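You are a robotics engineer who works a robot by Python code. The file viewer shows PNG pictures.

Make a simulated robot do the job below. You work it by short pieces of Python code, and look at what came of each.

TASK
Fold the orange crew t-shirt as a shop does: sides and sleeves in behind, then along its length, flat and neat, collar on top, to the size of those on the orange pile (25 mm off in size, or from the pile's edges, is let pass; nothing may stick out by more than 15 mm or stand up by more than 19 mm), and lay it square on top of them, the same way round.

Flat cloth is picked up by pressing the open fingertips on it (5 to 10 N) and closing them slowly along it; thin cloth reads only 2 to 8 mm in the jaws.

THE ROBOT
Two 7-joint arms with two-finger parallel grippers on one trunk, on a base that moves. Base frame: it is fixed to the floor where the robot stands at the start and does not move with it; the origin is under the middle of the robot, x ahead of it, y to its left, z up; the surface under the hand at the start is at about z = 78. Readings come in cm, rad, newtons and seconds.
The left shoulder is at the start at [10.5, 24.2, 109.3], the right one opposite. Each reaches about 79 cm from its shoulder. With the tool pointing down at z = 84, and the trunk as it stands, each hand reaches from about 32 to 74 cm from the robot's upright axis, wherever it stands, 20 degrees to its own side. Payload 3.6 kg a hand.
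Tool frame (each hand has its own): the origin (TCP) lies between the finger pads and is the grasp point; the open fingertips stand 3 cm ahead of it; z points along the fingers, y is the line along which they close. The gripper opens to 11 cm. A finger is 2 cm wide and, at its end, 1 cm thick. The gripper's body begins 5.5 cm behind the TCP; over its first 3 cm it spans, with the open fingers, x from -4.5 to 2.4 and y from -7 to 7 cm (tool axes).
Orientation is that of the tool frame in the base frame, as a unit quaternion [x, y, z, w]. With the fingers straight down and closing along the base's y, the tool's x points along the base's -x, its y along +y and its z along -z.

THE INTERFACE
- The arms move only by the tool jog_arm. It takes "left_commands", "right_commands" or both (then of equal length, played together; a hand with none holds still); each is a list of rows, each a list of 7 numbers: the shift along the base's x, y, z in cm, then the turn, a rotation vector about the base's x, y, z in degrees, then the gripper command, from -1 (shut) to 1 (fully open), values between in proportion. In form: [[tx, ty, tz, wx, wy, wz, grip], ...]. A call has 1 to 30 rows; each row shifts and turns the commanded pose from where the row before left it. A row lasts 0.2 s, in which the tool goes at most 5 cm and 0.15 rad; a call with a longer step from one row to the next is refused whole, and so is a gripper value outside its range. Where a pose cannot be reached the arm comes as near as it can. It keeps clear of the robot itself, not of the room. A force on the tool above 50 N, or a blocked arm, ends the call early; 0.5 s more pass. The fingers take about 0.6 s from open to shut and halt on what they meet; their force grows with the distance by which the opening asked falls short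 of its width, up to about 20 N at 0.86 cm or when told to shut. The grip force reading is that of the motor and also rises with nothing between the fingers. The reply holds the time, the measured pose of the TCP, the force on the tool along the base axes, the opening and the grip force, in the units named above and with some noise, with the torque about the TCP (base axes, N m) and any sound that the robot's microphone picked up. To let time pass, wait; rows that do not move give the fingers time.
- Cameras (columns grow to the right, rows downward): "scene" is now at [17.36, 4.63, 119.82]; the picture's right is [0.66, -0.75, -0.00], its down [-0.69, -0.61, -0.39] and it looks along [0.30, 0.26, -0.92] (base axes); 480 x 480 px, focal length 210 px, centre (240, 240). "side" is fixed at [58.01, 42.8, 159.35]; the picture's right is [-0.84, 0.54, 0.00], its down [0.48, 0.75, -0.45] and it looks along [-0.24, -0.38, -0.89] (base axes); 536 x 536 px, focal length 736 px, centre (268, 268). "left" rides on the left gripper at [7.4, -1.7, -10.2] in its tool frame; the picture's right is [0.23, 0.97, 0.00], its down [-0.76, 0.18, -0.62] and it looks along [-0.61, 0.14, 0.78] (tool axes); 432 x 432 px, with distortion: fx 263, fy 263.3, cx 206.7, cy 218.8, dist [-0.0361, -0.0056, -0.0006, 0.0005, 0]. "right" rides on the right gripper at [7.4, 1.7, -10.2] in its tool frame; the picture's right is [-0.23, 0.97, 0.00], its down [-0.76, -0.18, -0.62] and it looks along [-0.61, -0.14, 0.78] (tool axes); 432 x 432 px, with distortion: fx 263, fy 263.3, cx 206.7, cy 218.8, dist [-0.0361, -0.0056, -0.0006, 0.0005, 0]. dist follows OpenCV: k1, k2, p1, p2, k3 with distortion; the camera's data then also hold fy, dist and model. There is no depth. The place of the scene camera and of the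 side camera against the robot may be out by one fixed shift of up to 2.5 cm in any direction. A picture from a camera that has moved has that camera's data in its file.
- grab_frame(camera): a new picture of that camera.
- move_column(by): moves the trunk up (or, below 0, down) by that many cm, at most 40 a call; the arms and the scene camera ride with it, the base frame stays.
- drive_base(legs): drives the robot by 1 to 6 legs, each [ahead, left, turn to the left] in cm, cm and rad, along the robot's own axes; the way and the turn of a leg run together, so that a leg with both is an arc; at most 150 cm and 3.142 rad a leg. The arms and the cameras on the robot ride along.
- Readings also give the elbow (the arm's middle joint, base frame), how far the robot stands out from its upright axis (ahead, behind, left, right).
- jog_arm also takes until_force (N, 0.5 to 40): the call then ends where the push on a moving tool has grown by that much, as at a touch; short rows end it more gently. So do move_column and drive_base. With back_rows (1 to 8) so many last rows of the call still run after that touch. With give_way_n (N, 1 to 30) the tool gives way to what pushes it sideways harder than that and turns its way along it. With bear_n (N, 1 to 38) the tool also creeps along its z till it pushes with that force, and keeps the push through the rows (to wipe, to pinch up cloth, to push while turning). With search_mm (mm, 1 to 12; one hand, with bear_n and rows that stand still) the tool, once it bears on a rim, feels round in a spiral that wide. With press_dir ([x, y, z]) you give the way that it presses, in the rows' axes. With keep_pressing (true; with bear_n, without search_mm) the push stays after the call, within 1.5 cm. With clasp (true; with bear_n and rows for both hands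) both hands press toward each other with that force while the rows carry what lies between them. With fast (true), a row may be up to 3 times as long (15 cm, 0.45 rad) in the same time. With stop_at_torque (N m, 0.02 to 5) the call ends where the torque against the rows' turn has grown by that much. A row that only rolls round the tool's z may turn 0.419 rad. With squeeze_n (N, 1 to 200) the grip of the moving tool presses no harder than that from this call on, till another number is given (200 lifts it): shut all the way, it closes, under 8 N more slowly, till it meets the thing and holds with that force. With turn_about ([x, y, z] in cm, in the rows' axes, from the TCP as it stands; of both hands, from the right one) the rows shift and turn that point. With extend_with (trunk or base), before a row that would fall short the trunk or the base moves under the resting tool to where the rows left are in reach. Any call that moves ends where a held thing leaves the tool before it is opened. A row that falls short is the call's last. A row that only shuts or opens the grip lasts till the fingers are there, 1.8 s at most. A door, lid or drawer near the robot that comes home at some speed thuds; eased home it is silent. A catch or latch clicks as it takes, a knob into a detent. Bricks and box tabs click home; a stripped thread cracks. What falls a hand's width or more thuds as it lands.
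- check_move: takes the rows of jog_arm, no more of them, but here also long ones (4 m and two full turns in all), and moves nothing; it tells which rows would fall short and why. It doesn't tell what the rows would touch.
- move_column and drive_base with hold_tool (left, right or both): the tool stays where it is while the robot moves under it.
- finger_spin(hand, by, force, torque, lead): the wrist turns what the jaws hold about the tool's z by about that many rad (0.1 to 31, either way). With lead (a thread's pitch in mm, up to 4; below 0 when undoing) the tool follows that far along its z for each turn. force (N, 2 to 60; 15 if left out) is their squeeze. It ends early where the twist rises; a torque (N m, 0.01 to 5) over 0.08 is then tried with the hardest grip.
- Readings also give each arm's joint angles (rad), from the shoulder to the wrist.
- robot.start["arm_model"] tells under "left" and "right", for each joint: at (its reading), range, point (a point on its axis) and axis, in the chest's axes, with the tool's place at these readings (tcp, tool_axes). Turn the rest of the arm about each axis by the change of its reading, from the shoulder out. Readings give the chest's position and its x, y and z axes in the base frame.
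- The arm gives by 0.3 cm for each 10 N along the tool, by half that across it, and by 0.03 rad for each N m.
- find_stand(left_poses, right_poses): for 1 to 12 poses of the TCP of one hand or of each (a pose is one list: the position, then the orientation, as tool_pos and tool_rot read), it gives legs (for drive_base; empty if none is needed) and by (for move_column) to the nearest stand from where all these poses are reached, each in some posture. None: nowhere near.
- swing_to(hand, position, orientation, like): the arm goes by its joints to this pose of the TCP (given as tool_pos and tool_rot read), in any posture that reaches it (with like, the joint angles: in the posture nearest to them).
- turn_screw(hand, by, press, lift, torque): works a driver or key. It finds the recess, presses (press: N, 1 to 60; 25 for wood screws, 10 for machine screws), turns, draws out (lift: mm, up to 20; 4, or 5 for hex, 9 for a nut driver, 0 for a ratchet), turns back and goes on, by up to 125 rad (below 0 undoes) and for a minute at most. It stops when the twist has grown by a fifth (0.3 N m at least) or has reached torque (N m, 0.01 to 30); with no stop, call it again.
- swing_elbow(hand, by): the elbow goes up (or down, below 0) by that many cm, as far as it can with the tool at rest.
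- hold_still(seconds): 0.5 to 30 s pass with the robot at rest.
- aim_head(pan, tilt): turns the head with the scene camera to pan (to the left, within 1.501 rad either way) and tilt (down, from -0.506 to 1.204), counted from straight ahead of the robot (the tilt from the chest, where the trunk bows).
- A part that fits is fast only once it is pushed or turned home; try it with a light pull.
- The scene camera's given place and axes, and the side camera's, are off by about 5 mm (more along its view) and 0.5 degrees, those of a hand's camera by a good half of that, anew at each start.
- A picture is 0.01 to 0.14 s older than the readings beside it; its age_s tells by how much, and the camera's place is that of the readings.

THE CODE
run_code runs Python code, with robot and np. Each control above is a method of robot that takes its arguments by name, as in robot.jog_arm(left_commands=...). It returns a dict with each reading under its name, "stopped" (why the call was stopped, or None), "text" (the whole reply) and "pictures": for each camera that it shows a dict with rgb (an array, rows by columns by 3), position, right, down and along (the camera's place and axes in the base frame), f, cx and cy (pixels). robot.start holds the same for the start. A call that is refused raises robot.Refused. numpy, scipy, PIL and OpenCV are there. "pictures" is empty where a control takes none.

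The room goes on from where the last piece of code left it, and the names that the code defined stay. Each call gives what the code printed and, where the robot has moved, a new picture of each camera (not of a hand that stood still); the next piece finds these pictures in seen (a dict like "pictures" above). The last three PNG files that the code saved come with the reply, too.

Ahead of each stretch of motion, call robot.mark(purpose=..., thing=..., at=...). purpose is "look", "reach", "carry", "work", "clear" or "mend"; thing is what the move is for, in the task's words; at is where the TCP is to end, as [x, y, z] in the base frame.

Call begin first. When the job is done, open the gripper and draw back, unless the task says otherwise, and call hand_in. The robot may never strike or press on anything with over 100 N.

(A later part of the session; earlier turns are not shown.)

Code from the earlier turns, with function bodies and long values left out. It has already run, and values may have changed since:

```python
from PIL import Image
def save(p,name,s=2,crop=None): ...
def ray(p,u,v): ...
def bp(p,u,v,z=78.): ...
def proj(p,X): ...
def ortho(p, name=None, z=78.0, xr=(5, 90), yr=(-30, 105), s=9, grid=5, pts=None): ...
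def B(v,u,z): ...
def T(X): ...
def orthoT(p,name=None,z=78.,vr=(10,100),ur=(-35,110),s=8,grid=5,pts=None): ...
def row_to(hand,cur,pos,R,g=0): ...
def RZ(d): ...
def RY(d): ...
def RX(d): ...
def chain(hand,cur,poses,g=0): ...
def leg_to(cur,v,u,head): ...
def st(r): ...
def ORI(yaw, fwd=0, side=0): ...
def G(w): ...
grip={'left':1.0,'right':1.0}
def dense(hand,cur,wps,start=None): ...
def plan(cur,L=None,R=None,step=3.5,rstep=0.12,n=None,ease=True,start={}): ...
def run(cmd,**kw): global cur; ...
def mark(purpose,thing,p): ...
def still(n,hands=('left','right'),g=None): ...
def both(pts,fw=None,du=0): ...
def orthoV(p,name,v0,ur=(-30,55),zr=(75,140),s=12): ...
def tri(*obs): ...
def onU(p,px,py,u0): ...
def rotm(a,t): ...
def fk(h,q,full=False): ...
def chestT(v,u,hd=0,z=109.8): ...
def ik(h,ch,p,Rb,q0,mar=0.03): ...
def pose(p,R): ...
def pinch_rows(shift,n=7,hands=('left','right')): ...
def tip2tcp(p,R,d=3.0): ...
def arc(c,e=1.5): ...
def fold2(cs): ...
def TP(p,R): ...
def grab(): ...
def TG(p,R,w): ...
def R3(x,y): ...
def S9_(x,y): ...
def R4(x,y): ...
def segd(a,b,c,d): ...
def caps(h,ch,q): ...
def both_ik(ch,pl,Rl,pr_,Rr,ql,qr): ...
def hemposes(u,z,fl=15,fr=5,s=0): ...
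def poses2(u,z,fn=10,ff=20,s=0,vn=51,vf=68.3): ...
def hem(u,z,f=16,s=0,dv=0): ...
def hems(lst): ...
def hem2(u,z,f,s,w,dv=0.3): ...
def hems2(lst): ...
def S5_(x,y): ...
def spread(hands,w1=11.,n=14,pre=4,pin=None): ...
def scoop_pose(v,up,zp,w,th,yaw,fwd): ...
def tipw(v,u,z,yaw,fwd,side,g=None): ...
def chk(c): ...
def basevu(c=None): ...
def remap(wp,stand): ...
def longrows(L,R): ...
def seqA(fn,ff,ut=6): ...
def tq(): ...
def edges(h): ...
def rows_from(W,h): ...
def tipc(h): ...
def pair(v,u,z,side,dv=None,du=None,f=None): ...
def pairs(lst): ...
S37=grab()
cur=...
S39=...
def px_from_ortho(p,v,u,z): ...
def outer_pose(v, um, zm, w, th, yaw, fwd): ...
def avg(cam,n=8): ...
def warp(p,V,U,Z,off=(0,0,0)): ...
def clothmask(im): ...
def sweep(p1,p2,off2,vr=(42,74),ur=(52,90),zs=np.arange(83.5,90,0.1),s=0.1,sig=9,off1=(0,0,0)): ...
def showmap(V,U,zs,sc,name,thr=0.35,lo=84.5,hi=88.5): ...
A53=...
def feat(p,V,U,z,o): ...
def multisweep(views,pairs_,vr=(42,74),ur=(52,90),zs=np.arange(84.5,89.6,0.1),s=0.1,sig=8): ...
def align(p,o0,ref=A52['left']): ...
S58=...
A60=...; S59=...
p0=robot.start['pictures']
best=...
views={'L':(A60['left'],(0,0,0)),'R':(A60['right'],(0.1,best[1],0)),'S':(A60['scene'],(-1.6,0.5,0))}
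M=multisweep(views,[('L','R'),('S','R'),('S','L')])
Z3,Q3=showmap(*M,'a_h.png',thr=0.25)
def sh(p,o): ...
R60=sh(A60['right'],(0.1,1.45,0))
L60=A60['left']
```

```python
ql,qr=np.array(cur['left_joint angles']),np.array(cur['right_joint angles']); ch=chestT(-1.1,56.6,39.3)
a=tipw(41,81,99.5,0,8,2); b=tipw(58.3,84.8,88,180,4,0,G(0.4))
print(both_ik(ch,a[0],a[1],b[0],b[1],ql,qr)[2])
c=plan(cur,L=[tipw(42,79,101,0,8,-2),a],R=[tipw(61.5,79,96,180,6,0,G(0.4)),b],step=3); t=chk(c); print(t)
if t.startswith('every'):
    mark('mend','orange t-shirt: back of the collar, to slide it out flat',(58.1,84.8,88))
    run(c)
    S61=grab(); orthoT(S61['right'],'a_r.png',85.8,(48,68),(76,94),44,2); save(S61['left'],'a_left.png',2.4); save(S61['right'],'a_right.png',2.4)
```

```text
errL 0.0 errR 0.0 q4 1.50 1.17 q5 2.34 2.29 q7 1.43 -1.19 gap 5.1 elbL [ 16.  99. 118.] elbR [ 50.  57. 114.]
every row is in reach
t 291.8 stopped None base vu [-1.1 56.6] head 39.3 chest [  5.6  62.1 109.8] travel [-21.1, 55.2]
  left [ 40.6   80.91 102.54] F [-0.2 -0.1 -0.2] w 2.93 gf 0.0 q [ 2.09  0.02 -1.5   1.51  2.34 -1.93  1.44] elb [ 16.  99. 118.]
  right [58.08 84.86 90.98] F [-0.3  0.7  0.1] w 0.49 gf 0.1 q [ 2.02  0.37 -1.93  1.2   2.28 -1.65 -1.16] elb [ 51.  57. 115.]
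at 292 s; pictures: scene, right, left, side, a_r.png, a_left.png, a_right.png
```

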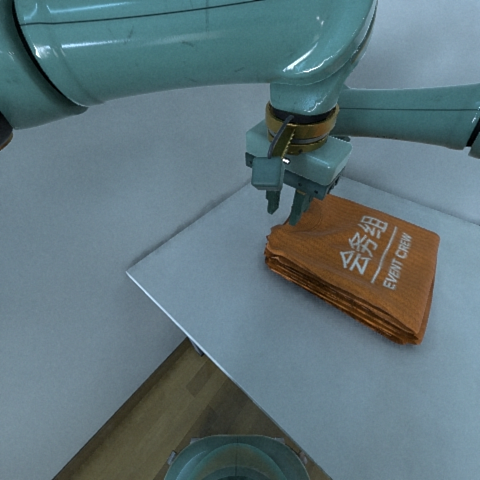

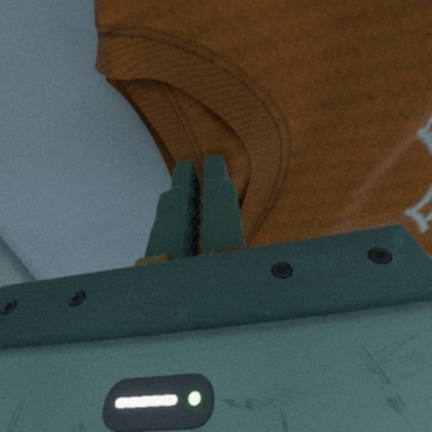

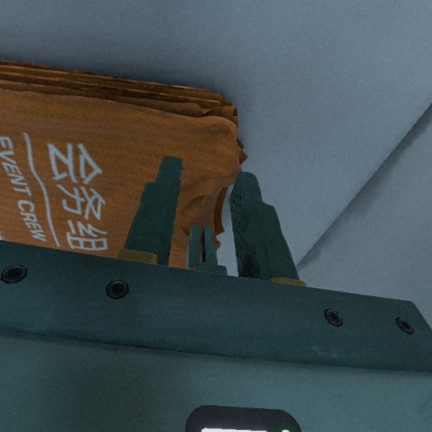

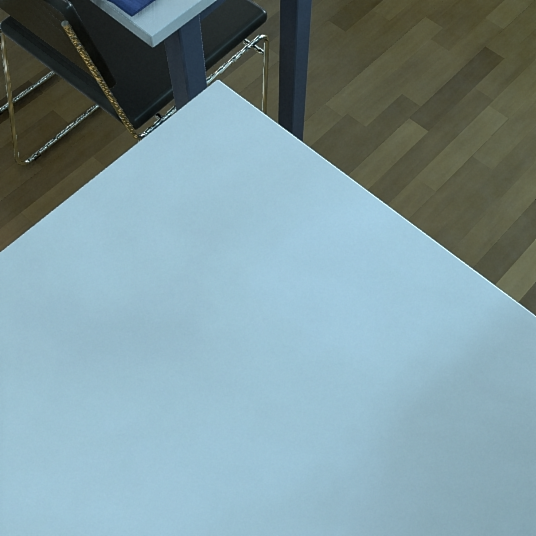

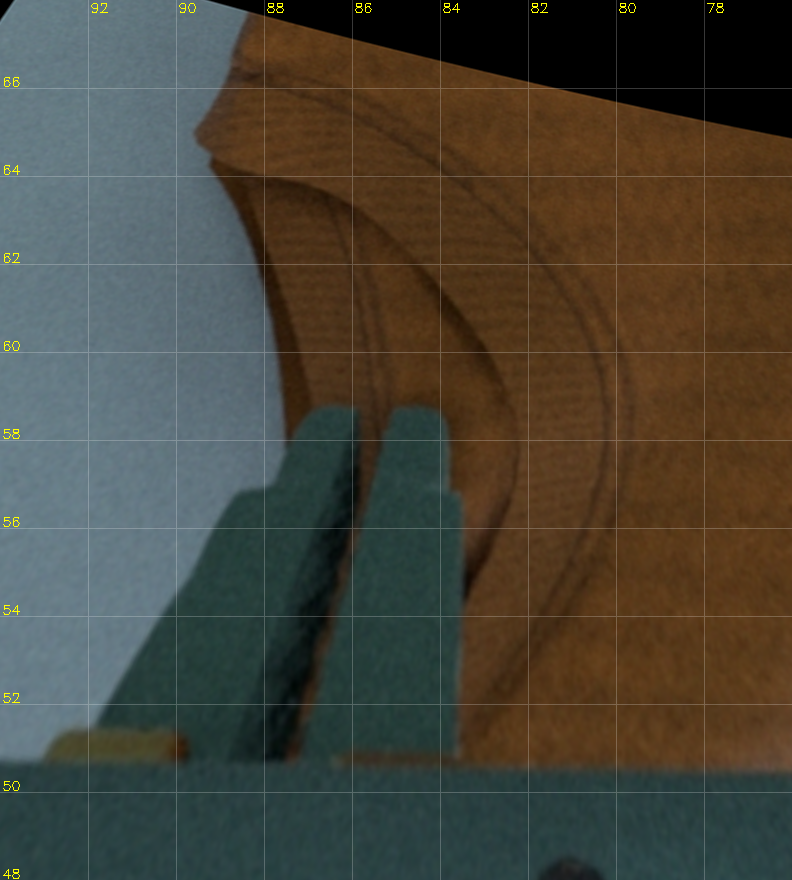

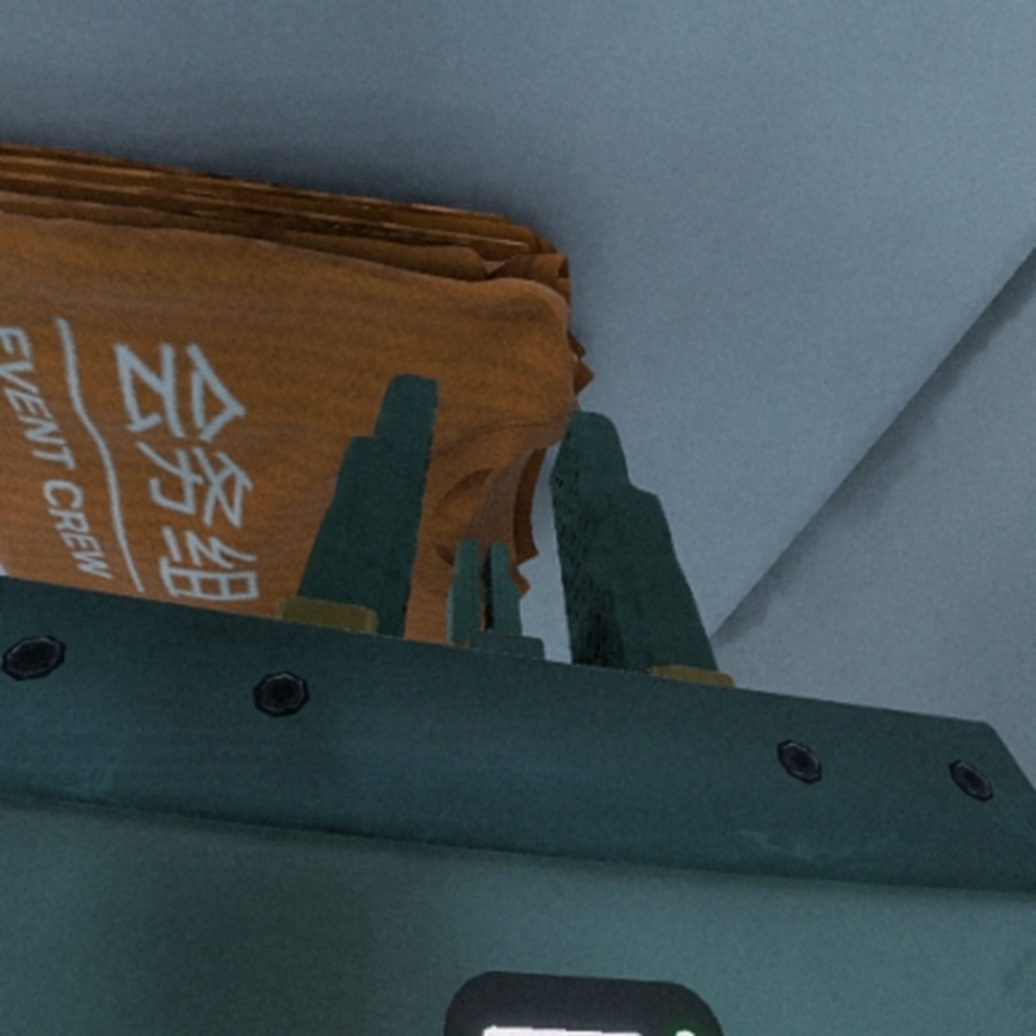

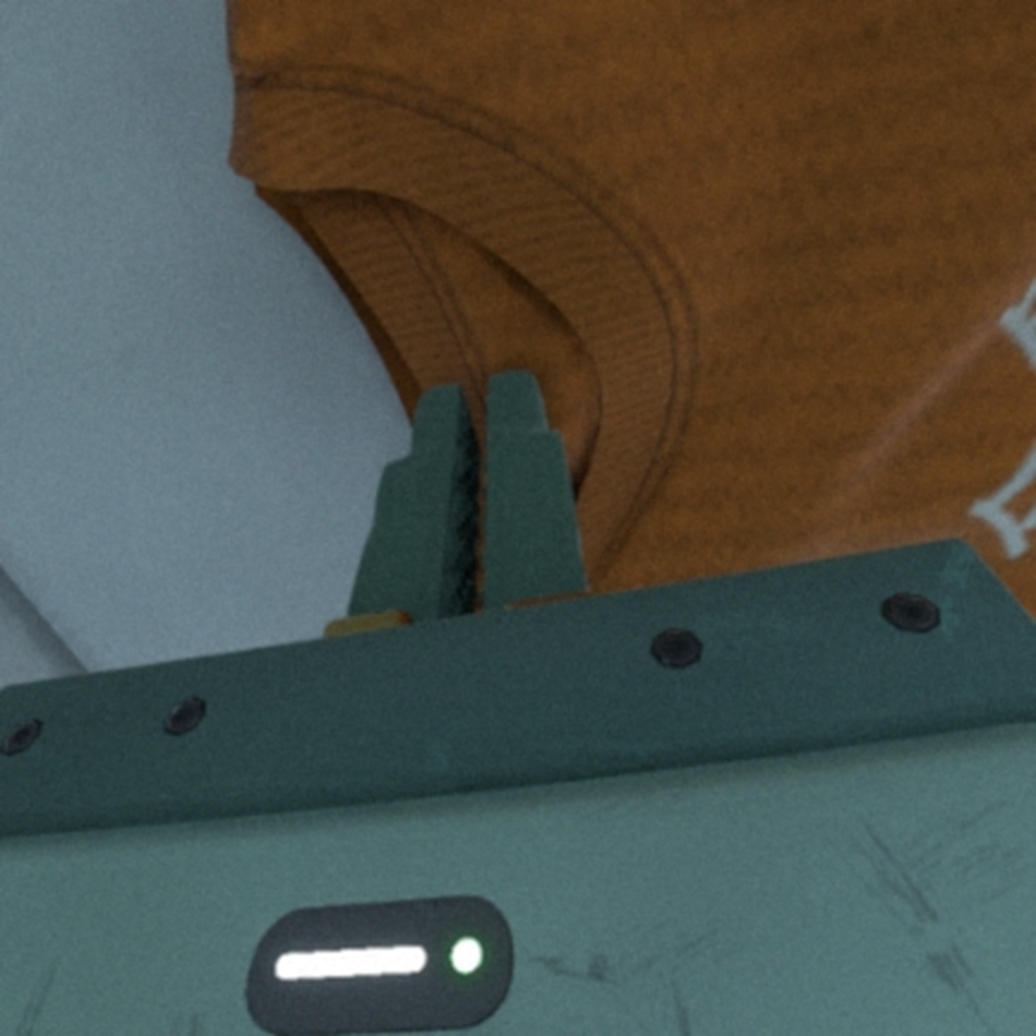

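```python
mark('mend','orange t-shirt: back of the collar, to slide it out flat',(58.2,86.1,87.7))
c=plan(cur,R=[tipw(58.4,83.9,86.6,180,4,0),tipw(58.4,83.9,85.2,180,4,0)],n=5); t=chk(c); print(t)
if t.startswith('every'):
    run(c); tq()
    run(still(6,('right',)),bear_n=6.5); tq(); edges('right')
    n=8; w=np.array([.5,1,1.3,1.4,1.4,1.3,1,.5]); w/=w.sum()
    c={'right_commands':[[float(x) for x in B(-0.1,2.3,0)*k]+[0,0,0,grip['right']] for k in w]}
    run(c,bear_n=6); tq(); edges('right')
    S62=grab(); orthoT(S62['right'],'a_r.png',85.8,(48,68),(76,94),44,2); save(S62['left'],'a_left.png',2.4); save(S62['right'],'a_right.png',2.4)
```

```text
every row is in reach
t 293.4 stopped None base vu [-1.1 56.6] head 39.3 chest [  5.6  62.1 109.8] travel [-21.1, 55.2]
  left [ 40.6   80.9  102.54] F [-0.1 -0.2  0.1] w 2.93 gf 0.0 q [ 2.09  0.02 -1.5   1.51  2.34 -1.93  1.44] elb [ 16.  99. 118.]
  right [58.2 83.9 88.2] F [ 0.1  0.6 -0.2] w 0.42 gf 0.0 q [ 1.99  0.4  -1.96  1.24  2.23 -1.57 -1.18] elb [ 51.  56. 113.]
left F [-0.15 -0.17  0.1 ] tq [ 0.014 -0.024  0.   ]
right F [ 0.05  0.61 -0.2 ] tq [-0.07   0.007 -0.01 ]
t 294.8 stopped None base vu [-1.1 56.6] head 39.3 chest [  5.6  62.1 109.8] travel [-21.1, 55.2]
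  left [ 40.55  80.87 102.55] F [-0.1 -0.1  0.2] w 2.93 gf 0.0 q [ 2.09  0.02 -1.5   1.51  2.34 -1.93  1.44] elb [ 16.  99. 118.]
  right [58.24 83.93 87.69] F [-0.1 -0.4  6.9] w 0.42 gf 0.1 q [ 1.97  0.4  -1.96  1.24  2.22 -1.56 -1.19] elb [ 51.  56. 113.]
left F [-0.12 -0.07  0.2 ] tq [ 0.007 -0.012  0.   ]
right F [-0.1  -0.39  6.9 ] tq [-0.08  -0.031  0.   ]
right inner [58.44 84.15 84.7 ] outer in [58.44 83.73 84.7 ] outer out [58.43 82.73 84.69] th 0.2
t 296.7 stopped None base vu [-1.1 56.6] head 39.3 chest [  5.6  62.  109.8] travel [-21.1, 55.2]
  left [ 40.56  80.81 102.58] F [-0.3 -0.  -0.1] w 2.93 gf 0.0 q [ 2.09  0.02 -1.5   1.51  2.34 -1.93  1.44] elb [ 16.  99. 118.]
  right [58.14 86.11 87.66] F [ 0.6 -3.3  6. ] w 0.38 gf 0.0 q [ 1.95  0.32 -1.94  1.12  2.24 -1.59 -1.21] elb [ 50.  59. 113.]
left F [-0.32 -0.02 -0.1 ] tq [ 0.007 -0.053  0.   ]
right F [ 0.62 -3.25  6.  ] tq [-0.109  0.017  0.   ]
right inner [58.34 86.3  84.67] outer in [58.34 85.92 84.67] outer out [58.34 84.92 84.66] th 0.1
at 297 s; pictures: scene, right, side, a_r.png, a_left.png, a_right.png
```

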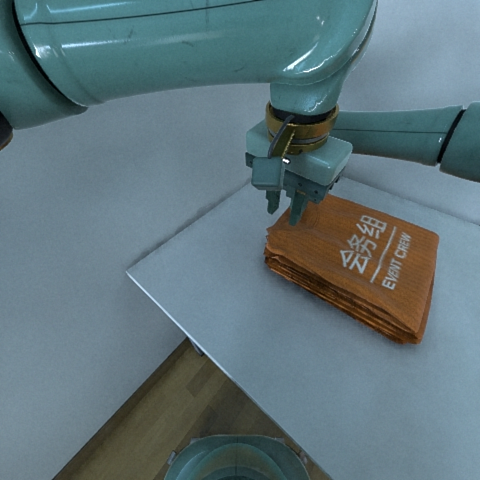

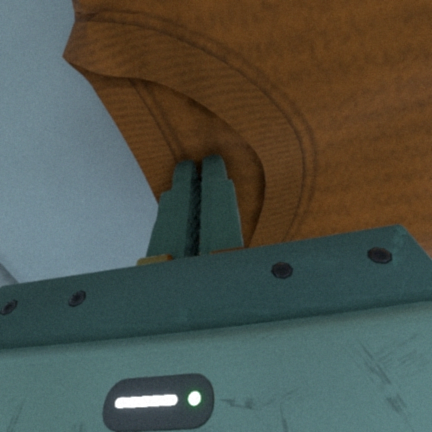

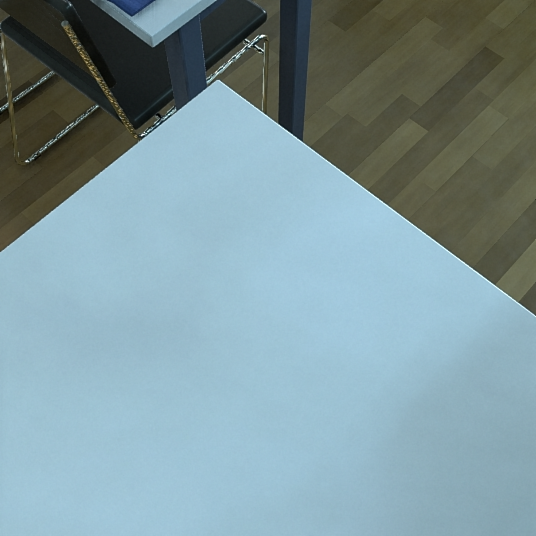

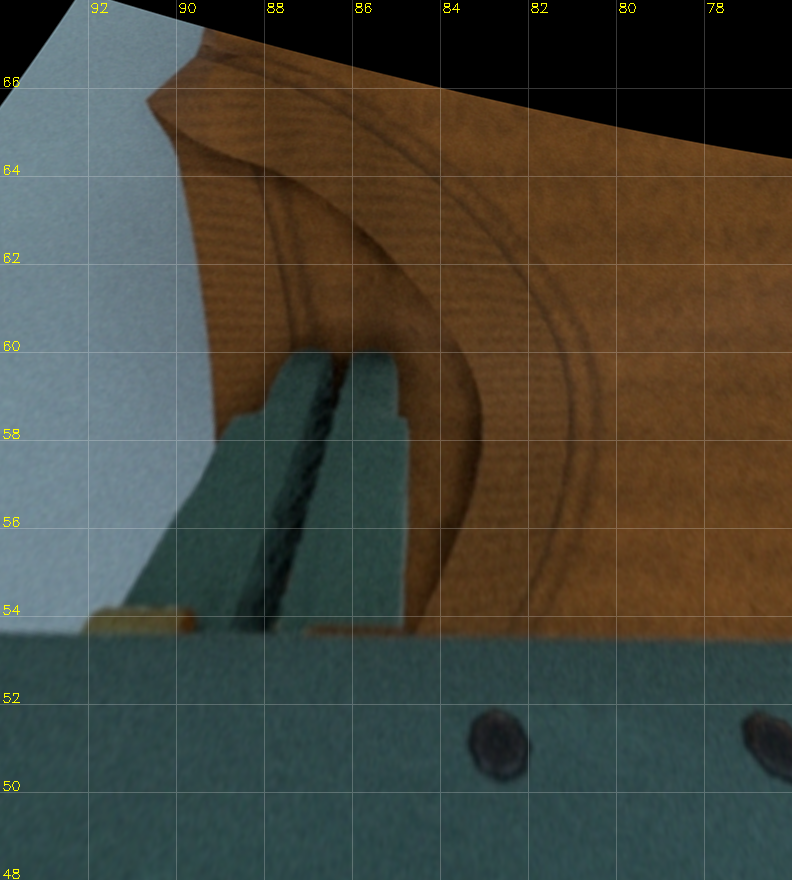

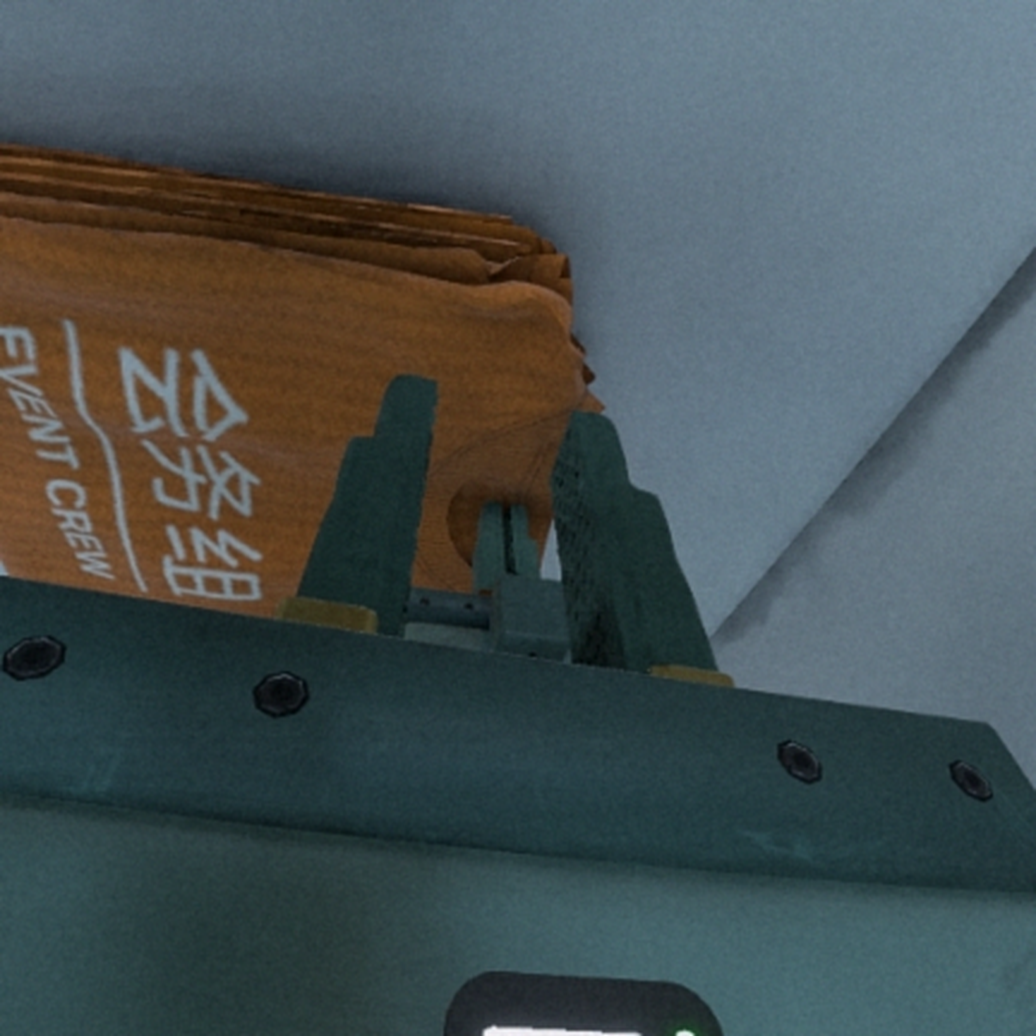

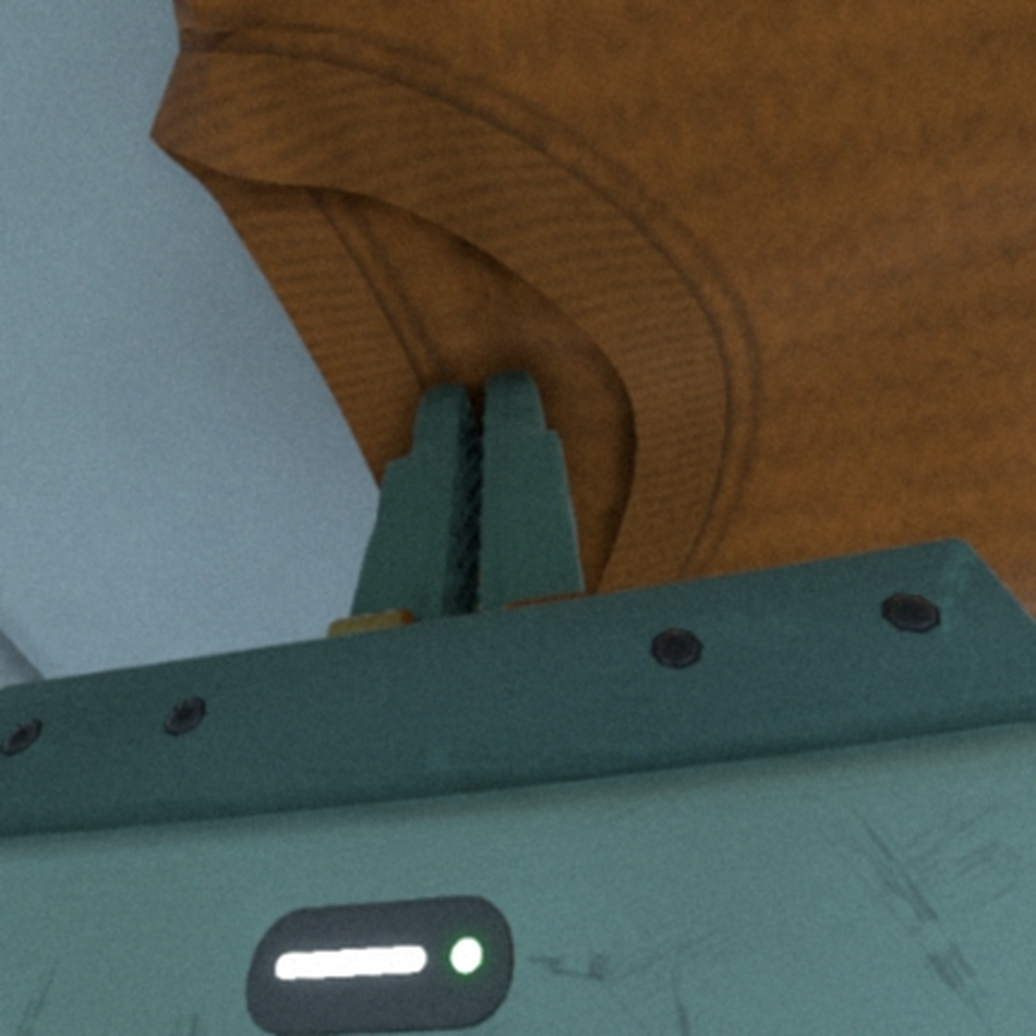

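```python
mark('clear','orange t-shirt on the pile',(66.5,70,108))
L=[tipw(41.5,80,100.5,0,8,0,G(4.5)),tipw(43.5,77,103,0,8,-6,G(9))]; R=[tipw(58.5,86,89.5,180,4,0,G(0.4)),tipw(67,70,105.5,180,8,0,G(9))]
c=plan(cur,L=L,R=R,step=2.8); t=chk(c); print(t)
if t.startswith('every'):
    run(c)
    A63={k:avg(k,10) for k in ('left','right','scene')}
    orthoT(A63['left'],'a_l.png',86.3,(38,78),(48,94),22,2)
    orthoT(A63['right'],'a_r.png',86.3,(38,78),(48,94),22,2)
    orthoT(A63['scene'],'a_s.png',86.3,(36,76),(48,94),22,2)
```

```text
every row is in reach
t 300.1 stopped None base vu [-1.1 56.6] head 39.3 chest [  5.6  62.1 109.8] travel [-21.1, 55.2]
  left [ 43.12  77.36 105.91] F [ 0.1 -0.  -0.1] w 8.82 gf 0.0 q [ 2.09 -0.09 -1.42  1.3   2.43 -1.95  1.39] elb [ 18.  96. 118.]
  right [ 66.55  70.13 108.22] F [-0.2  0.8  0.2] w 9.01 gf 0.1 q [ 2.36  0.72 -1.92  1.28  2.5  -2.05 -1.26] elb [ 51.  44. 122.]
at 300 s; pictures: scene, right, left, side, a_l.png, a_r.png, a_s.png
```

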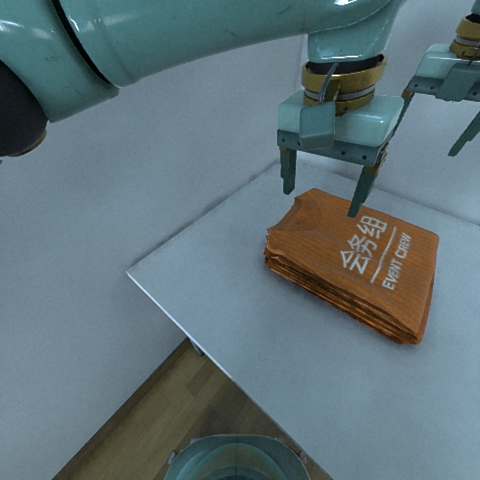

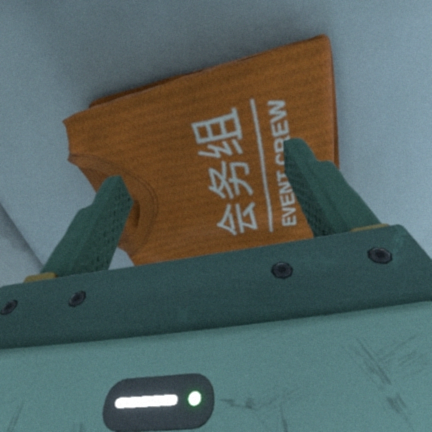

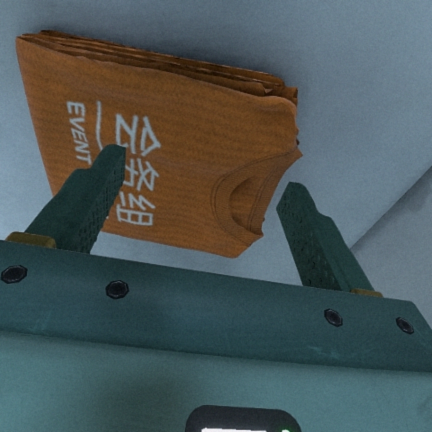

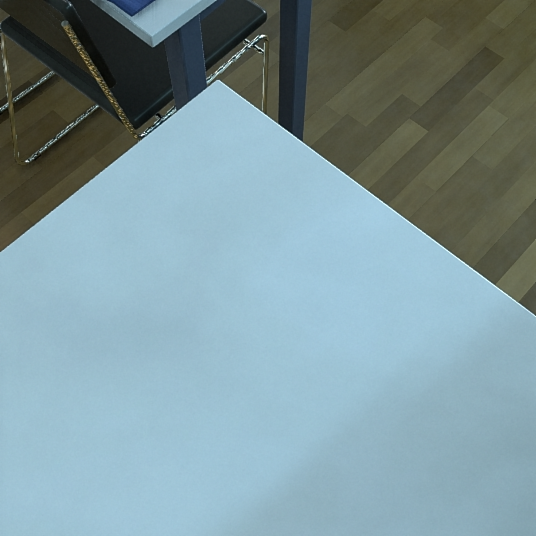

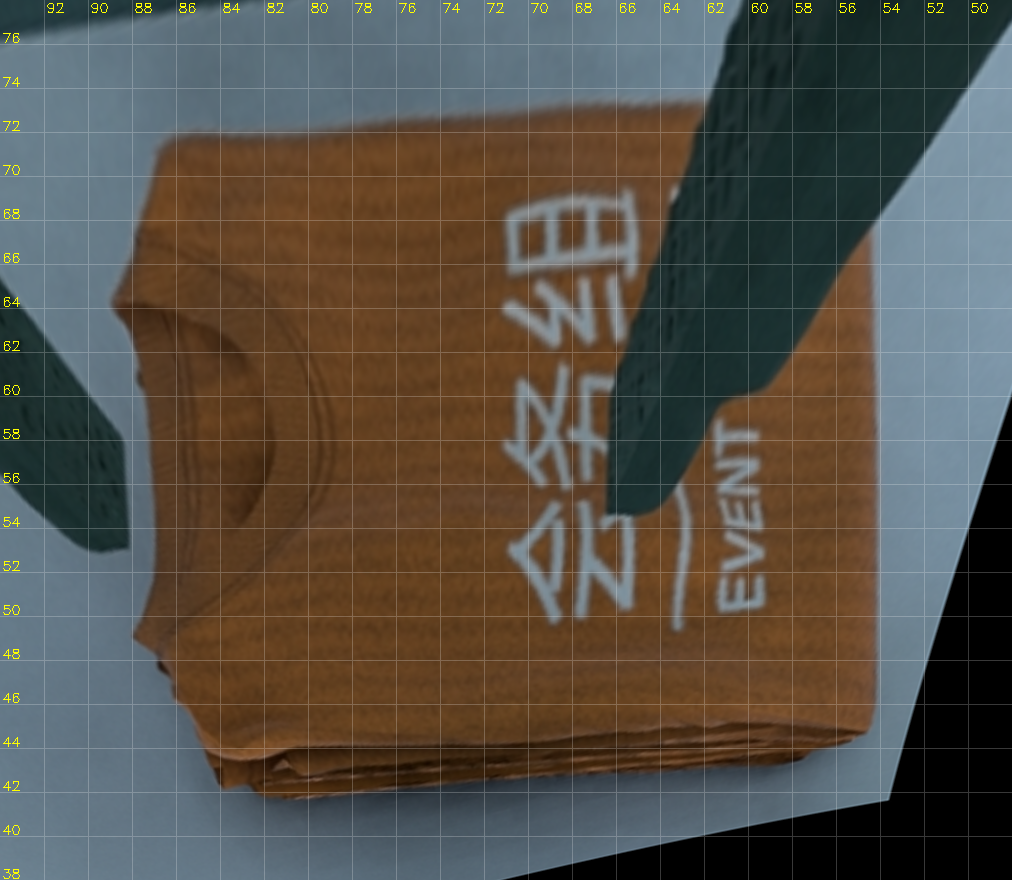

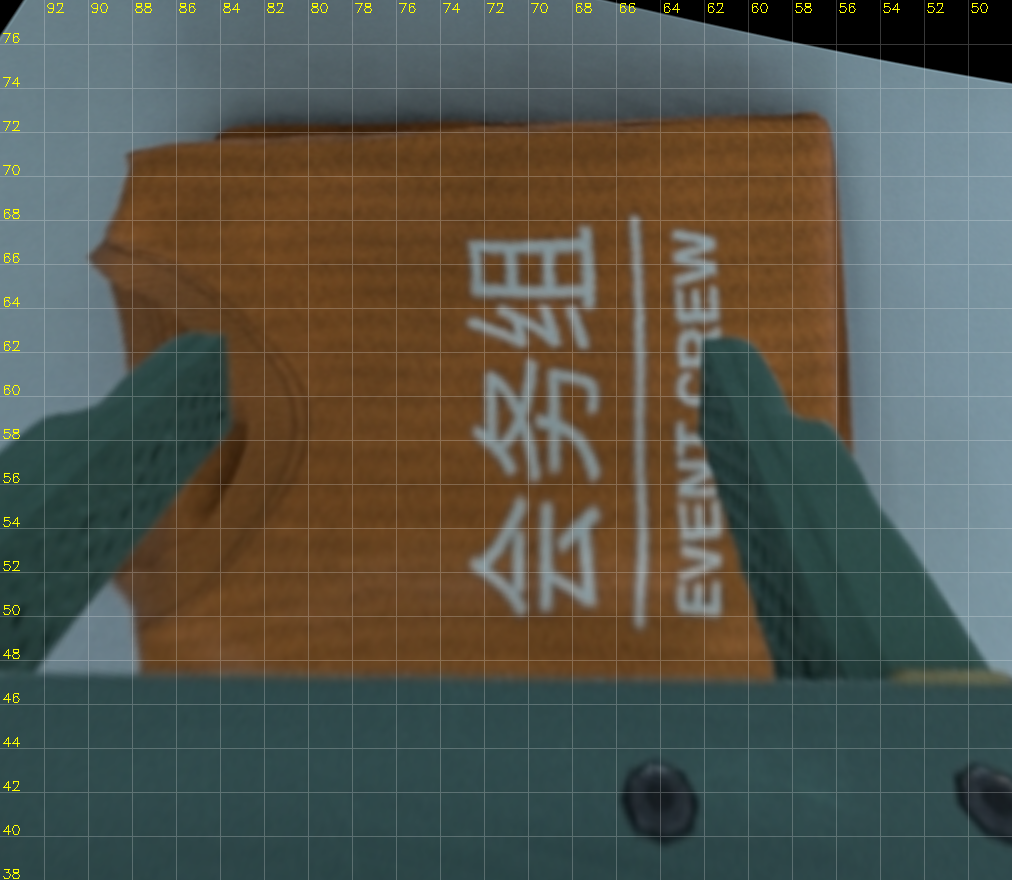

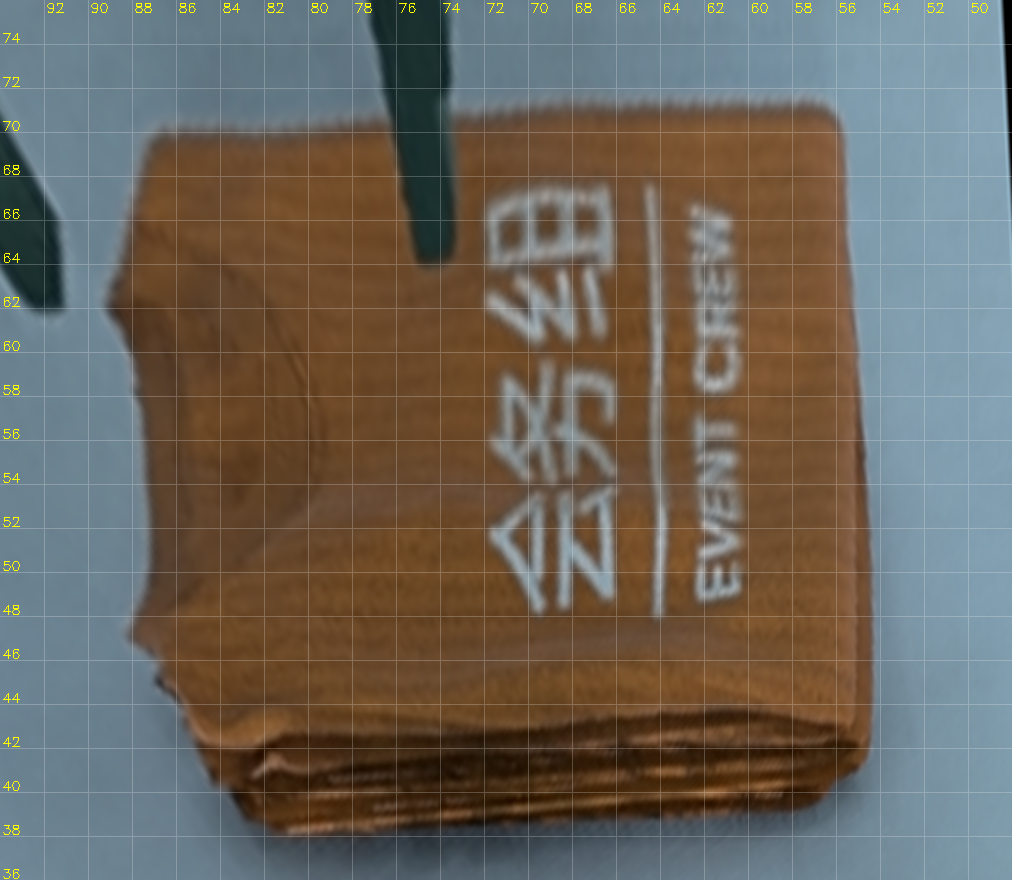

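```python
ref=A63['left']
best=None
for du in (1.3,1.45,1.6):
    V,U,zs,sc=multisweep({'L':(ref,(0,0,0)),'R':(A63['right'],(0.1,du,0))},[('L','R')],vr=(47,74),zs=np.arange(85.2,88.2,0.15))
    m=sc.max(0); q=np.mean(m[m>0.1]); print(du,q.round(3))
    if best is None or q>best[0]: best=(q,du,V,U,zs,sc)
V0,U0=best[2],best[3]; Z=best[4][best[5].argmax(0)]; Q=best[5].max(0)
Zs=np.where(Q>0.45,Z,86.3); wgt=(Q>0.45)&(V0<68)&(V0>49)&(U0>59)&(U0<72)
views={'L63':(ref,(0,0,0)),'R63':(A63['right'],(0.1,best[1],0))}
for k,p,o in (('L60',A60['left'],(0,0)),('R60',A60['right'],(0.1,1.45)),('S63',A63['scene'],(-1.6,0.6)),('L62',S62['left'],(0.1,-0.1)),('R58',S58['right'],(0.2,1.3))):
    r=align(p,o,ref); print(k,np.round(r,2)); views[k]=(p,(r[1],r[2],0))
M=multisweep(views,[('L63','R63'),('L60','R60'),('L60','R63'),('L63','R60'),('L62','R63'),('L60','R58'),('L63','R58'),('S63','R63'),('S63','R58')],zs=np.arange(84.8,88.9,0.1),sig=9)
Z4,Q4=showmap(*M,'a_h.png',thr=0.25); print(np.percentile(Z4[Q4>0.35],[5,25,50,75,95,99]))
```

```text
1.3 0.425
1.45 0.45
1.6 0.426
L60 [ 0.9 -0.  -0. ]
R60 [0.88 0.1  1.45]
S63 [ 0.83 -1.8   0.7 ]
L62 [ 0.91  0.2  -0.  ]
R58 [0.4 0.1 1.6]
[85.7 86.2 86.7 87.1 87.7 88.6]
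at 300 s; pictures: a_h.png
```

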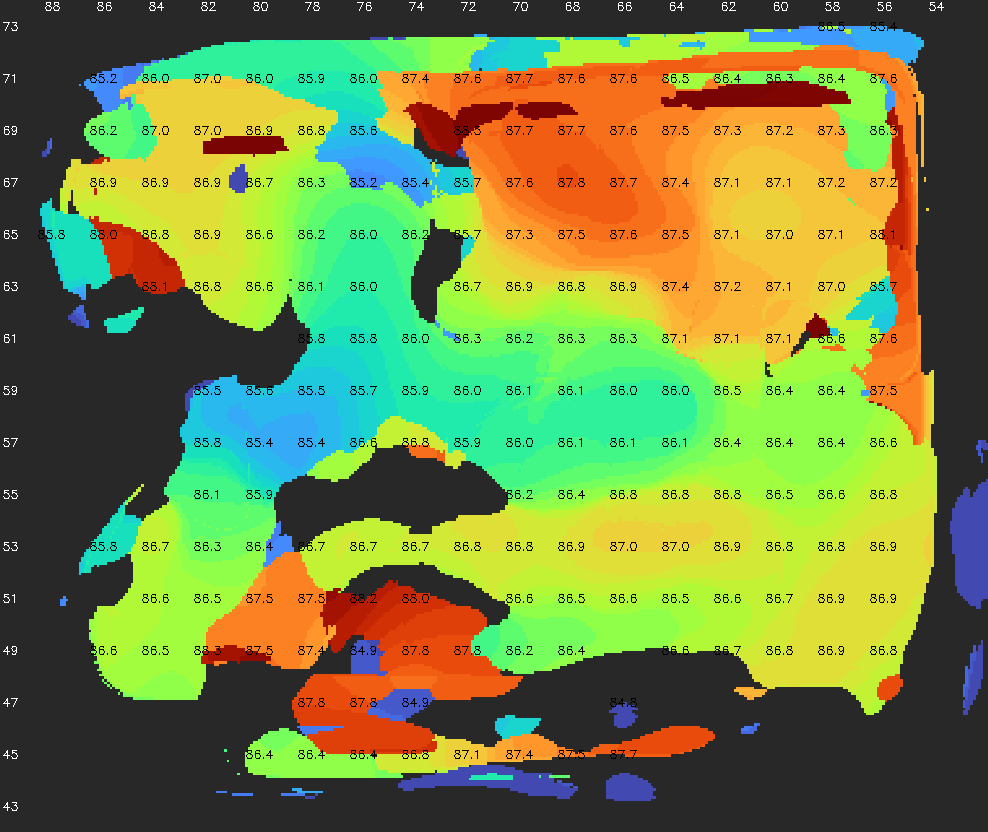

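```python
mark('work','orange t-shirt: pat the far side flat',(68.0,69,88.4))
R=[tipw(68.3,69.2,90,180,5,0,G(3.2)),tipw(68.3,69.2,86.5,180,5,0,G(3.2))]
c=plan(cur,R=R,step=2.8); t=chk(c); print(t)
if t.startswith('every'):
    run(c,until_force=None) if False else run(c); tq()
    run(still(8,('right',)),bear_n=10); tq(); edges('right')
    S64=grab()
    mark('clear','orange t-shirt: far side',(67.5,69,96))
    c=plan(cur,R=[tipw(68.3,69.2,93,180,5,0)],step=2.4); run(c)
    A65={k:avg(k,6) for k in ('left','scene')}
    orthoT(A63['left'],'t0.png',86.3,(40,76),(52,80),16,2); orthoT(S64['left'],'t1.png',86.3,(40,76),(52,80),16,2); orthoT(A65['left'],'t2.png',86.3,(40,76),(52,80),16,2)
    Image.fromarray(np.hstack([np.array(Image.open('t%d.png'%i)) for i in range(3)])).save('a_l.png')
    orthoT(A63['scene'],'t0.png',86.3,(40,76),(52,80),16,2); orthoT(S64['scene'],'t1.png',86.3,(40,76),(52,80),16,2); orthoT(A65['scene'],'t2.png',86.3,(40,76),(52,80),16,2)
    Image.fromarray(np.hstack([np.array(Image.open('t%d.png'%i)) for i in range(3)])).save('a_s.png')
    save(S64['right'],'a_right.png',2)
```

```text
every row is in reach
t 302.3 stopped None base vu [-1.1 56.6] head 39.3 chest [  5.6  62.1 109.8] travel [-21.1, 55.2]
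  left [ 43.12  77.34 105.93] F [-0.  -0.2 -0.1] w 8.82 gf 0.1 q [ 2.09 -0.09 -1.42  1.3   2.43 -1.95  1.39] elb [ 18.  96. 119.]
  right [68.04 69.22 89.5 ] F [-0.4  0.5  0.2] w 4.67 gf 0.0 q [ 1.99  0.81 -1.89  1.37  2.14 -1.65 -1.42] elb [ 54.  43. 113.]
left F [-0.05 -0.19 -0.1 ] tq [0.022 0.005 0.   ]
right F [-0.39  0.51  0.2 ] tq [-0.051 -0.039 -0.01 ]
t 304.1 stopped None base vu [-1.1 56.6] head 39.3 chest [  5.5  62.  109.8] travel [-21.1, 55.2]
  left [ 43.03  77.33 105.93] F [-0.1  0.  -0.1] w 8.82 gf 0.2 q [ 2.09 -0.09 -1.42  1.3   2.43 -1.95  1.39] elb [ 18.  96. 118.]
  right [68.13 69.25 88.2 ] F [-0.9 -0.7  8.6] w 3.23 gf 0.7 q [ 1.96  0.81 -1.88  1.35  2.12 -1.62 -1.44] elb [ 54.  44. 112.]
left F [-0.1   0.02 -0.1 ] tq [-0.015 -0.017  0.   ]
right F [-0.9 -0.7  8.6] tq [-0.08   0.051 -0.01 ]
right inner [68.39 70.88 85.22] outer in [68.39 67.65 85.21] outer out [68.39 66.65 85.2 ] th 0.2
t 306.0 stopped None base vu [-1.1 56.6] head 39.3 chest [  5.6  62.1 109.8] travel [-21.2, 55.2]
  left [ 43.13  77.35 105.9 ] F [ 0.   0.  -0.2] w 8.82 gf 0.0 q [ 2.09 -0.09 -1.42  1.3   2.43 -1.95  1.39] elb [ 18.  96. 118.]
  right [68.16 69.18 95.55] F [ 0.2  0.7 -0.3] w 3.19 gf 0.1 q [ 2.09  0.81 -1.86  1.35  2.26 -1.81 -1.37] elb [ 53.  43. 115.]
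at 306 s; pictures: scene, right, side, t2.png, a_s.png, a_right.png
```

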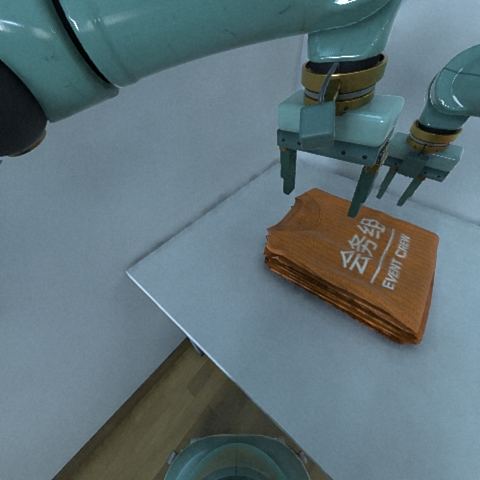

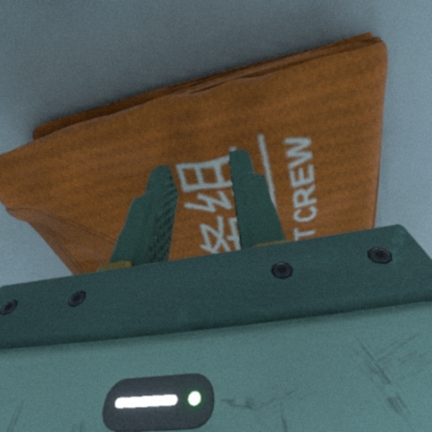

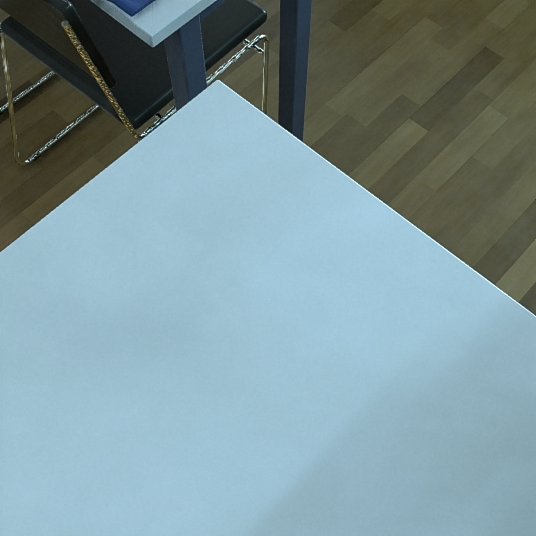

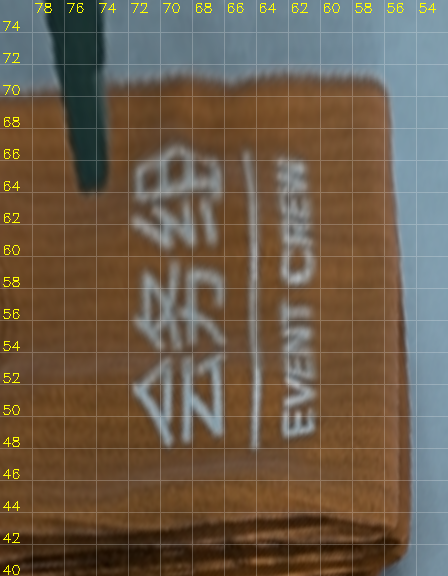

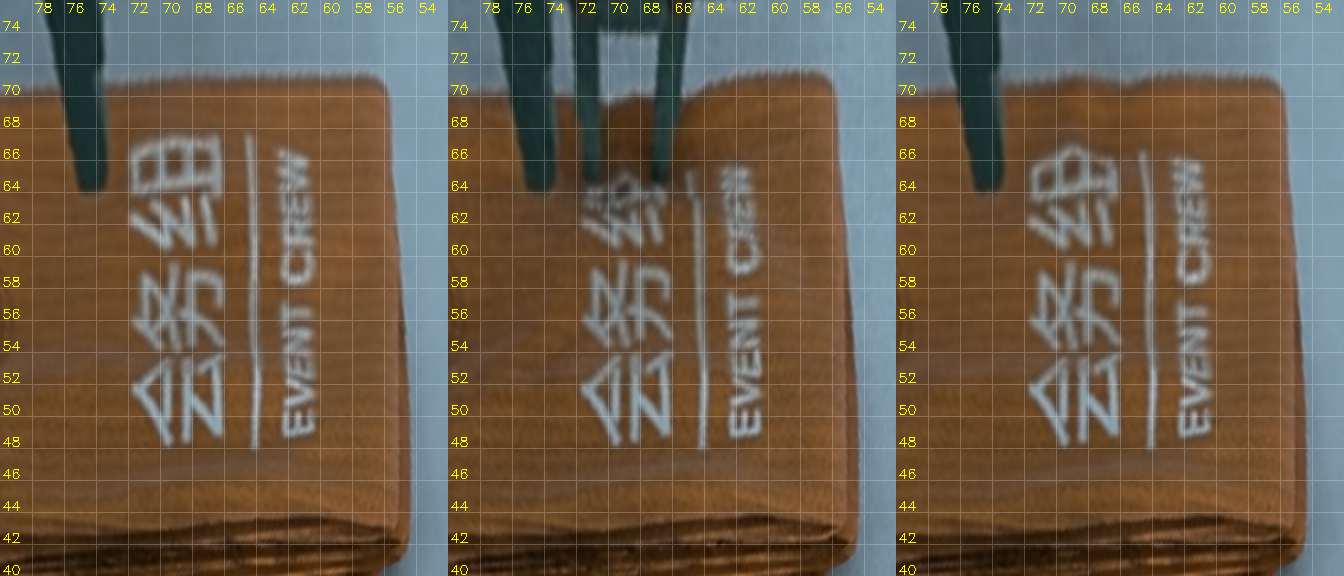

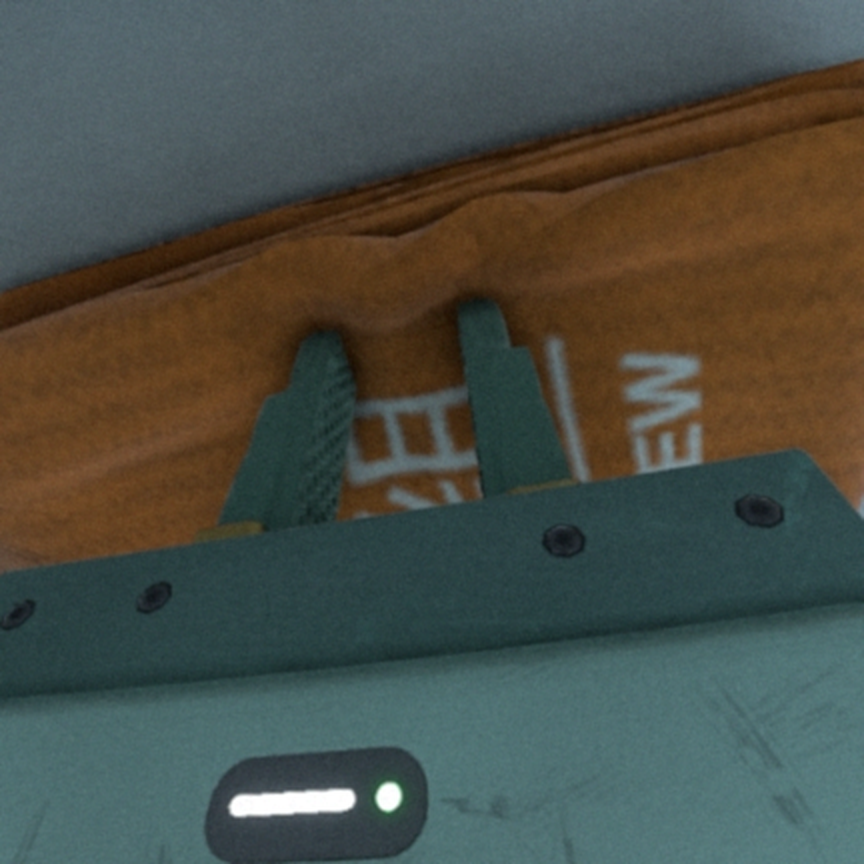

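```python
A65['right']=avg('right',6)
def edge_profile(p,off,z,us,v0,v1):
    # first place, going from v0 to v1, where the cloth ends (silhouette against the table)
    vs=np.linspace(v0,v1,400); out=[]
    for u in us:
        V,U=np.meshgrid(vs,u+np.linspace(-.3,.3,5),indexing='ij'); im=warp(p,V,U,z,off).mean(1)
        k=(im[:,0]-im[:,2])/(im.sum(1)+1); thr=(np.median(k[:60])+np.median(k[-40:]))/2
        i=np.argmax(k<thr); out.append(vs[i] if np.median(k[:60])>0.15 and np.median(k[-40:])<0 else np.nan)
    return np.array(out)
us=np.arange(56,87,2.)
np.set_printoptions(linewidth=200,suppress=True)
print('u      ',us)
for nm,p,o in (('S63',A63['scene'],(-1.8,0.7,0)),('S65',A65['scene'],(-1.8,0.7,0)),('L60',A60['left'],(0,0,0)),('L65',A65['left'],(0,0,0)),('R63',A63['right'],(0.1,1.45,0)),('R65',A65['right'],(0.1,1.45,0))):
    print('far',nm,edge_profile(p,o,86.3,us,70,75.5).round(1),T(np.array(p['position'])).round(1))
for nm,p,o in (('R58',S58['right'],(0.1,1.5,0)),('R53',A53['right'],(0.2,1.3,0))):
    print('near',nm,edge_profile(p,o,86.3,us,47,41.5).round(1),T(np.array(p['position'])).round(1))
orthoT(A65['right'],'a_r.png',86.8,(58,76),(52,92),26,2)
orthoT(A65['left'],'a_l.png',86.3,(40,52),(52,92),26,2)
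save(A65['scene'],'a_s.png',6,crop=(258,215,440,350))
```

```text
u       [56. 58. 60. 62. 64. 66. 68. 70. 72. 74. 76. 78. 80. 82. 84. 86.]
far S63 [72.8 72.8 72.9 72.8 72.8 72.8 72.8 72.6 72.3  nan 72.1 71.9 71.7 71.6 71.6 71.4] [ 15.8  70.5 122.5]
far S65 [72.7 72.8 72.9 72.9 72.6 72.6 72.9 72.5 72.4  nan 72.  71.8 71.7 71.7 71.8 71.5] [ 15.8  70.5 122.5]
far L60 [73.4 73.3 73.3 73.3 73.2 72.9  nan  nan  nan 72.6 72.4 72.2 71.9 71.7 71.7  nan] [ 34.9  75.4 114.2]
far L65 [ nan  nan  nan  nan 72.8 72.9 73.1 72.8 72.6 72.4 72.3 72.  71.9 71.8 71.8 71.6] [ 34.5  76.5 115.2]
far R63 [72.8 72.7 72.6 72.5 72.4 72.3 72.3 72.3 72.4 72.3 72.3 72.3 72.3 72.1 71.4 71.1] [ 72.4  68.5 119.5]
far R65 [ nan 73.1 73.  72.9 73.  72.9 72.9 72.9 72.9 72.8 72.8 72.8 72.7 71.6  nan  nan] [ 74.6  67.5 106.4]
near R58 [45.3  nan  nan 45.7 44.5 44.5 44.5 44.5 44.5 44.4 44.4 44.4 44.4  nan  nan  nan] [ 57.   57.3 107.4]
near R53 [44.3  nan  nan  nan 45.1  nan  nan  nan  nan  nan  nan 44.7 44.5 44.4 45.4  nan] [ 68.5  59.5 117.8]
at 306 s; pictures: a_r.png, a_l.png, a_s.png
```

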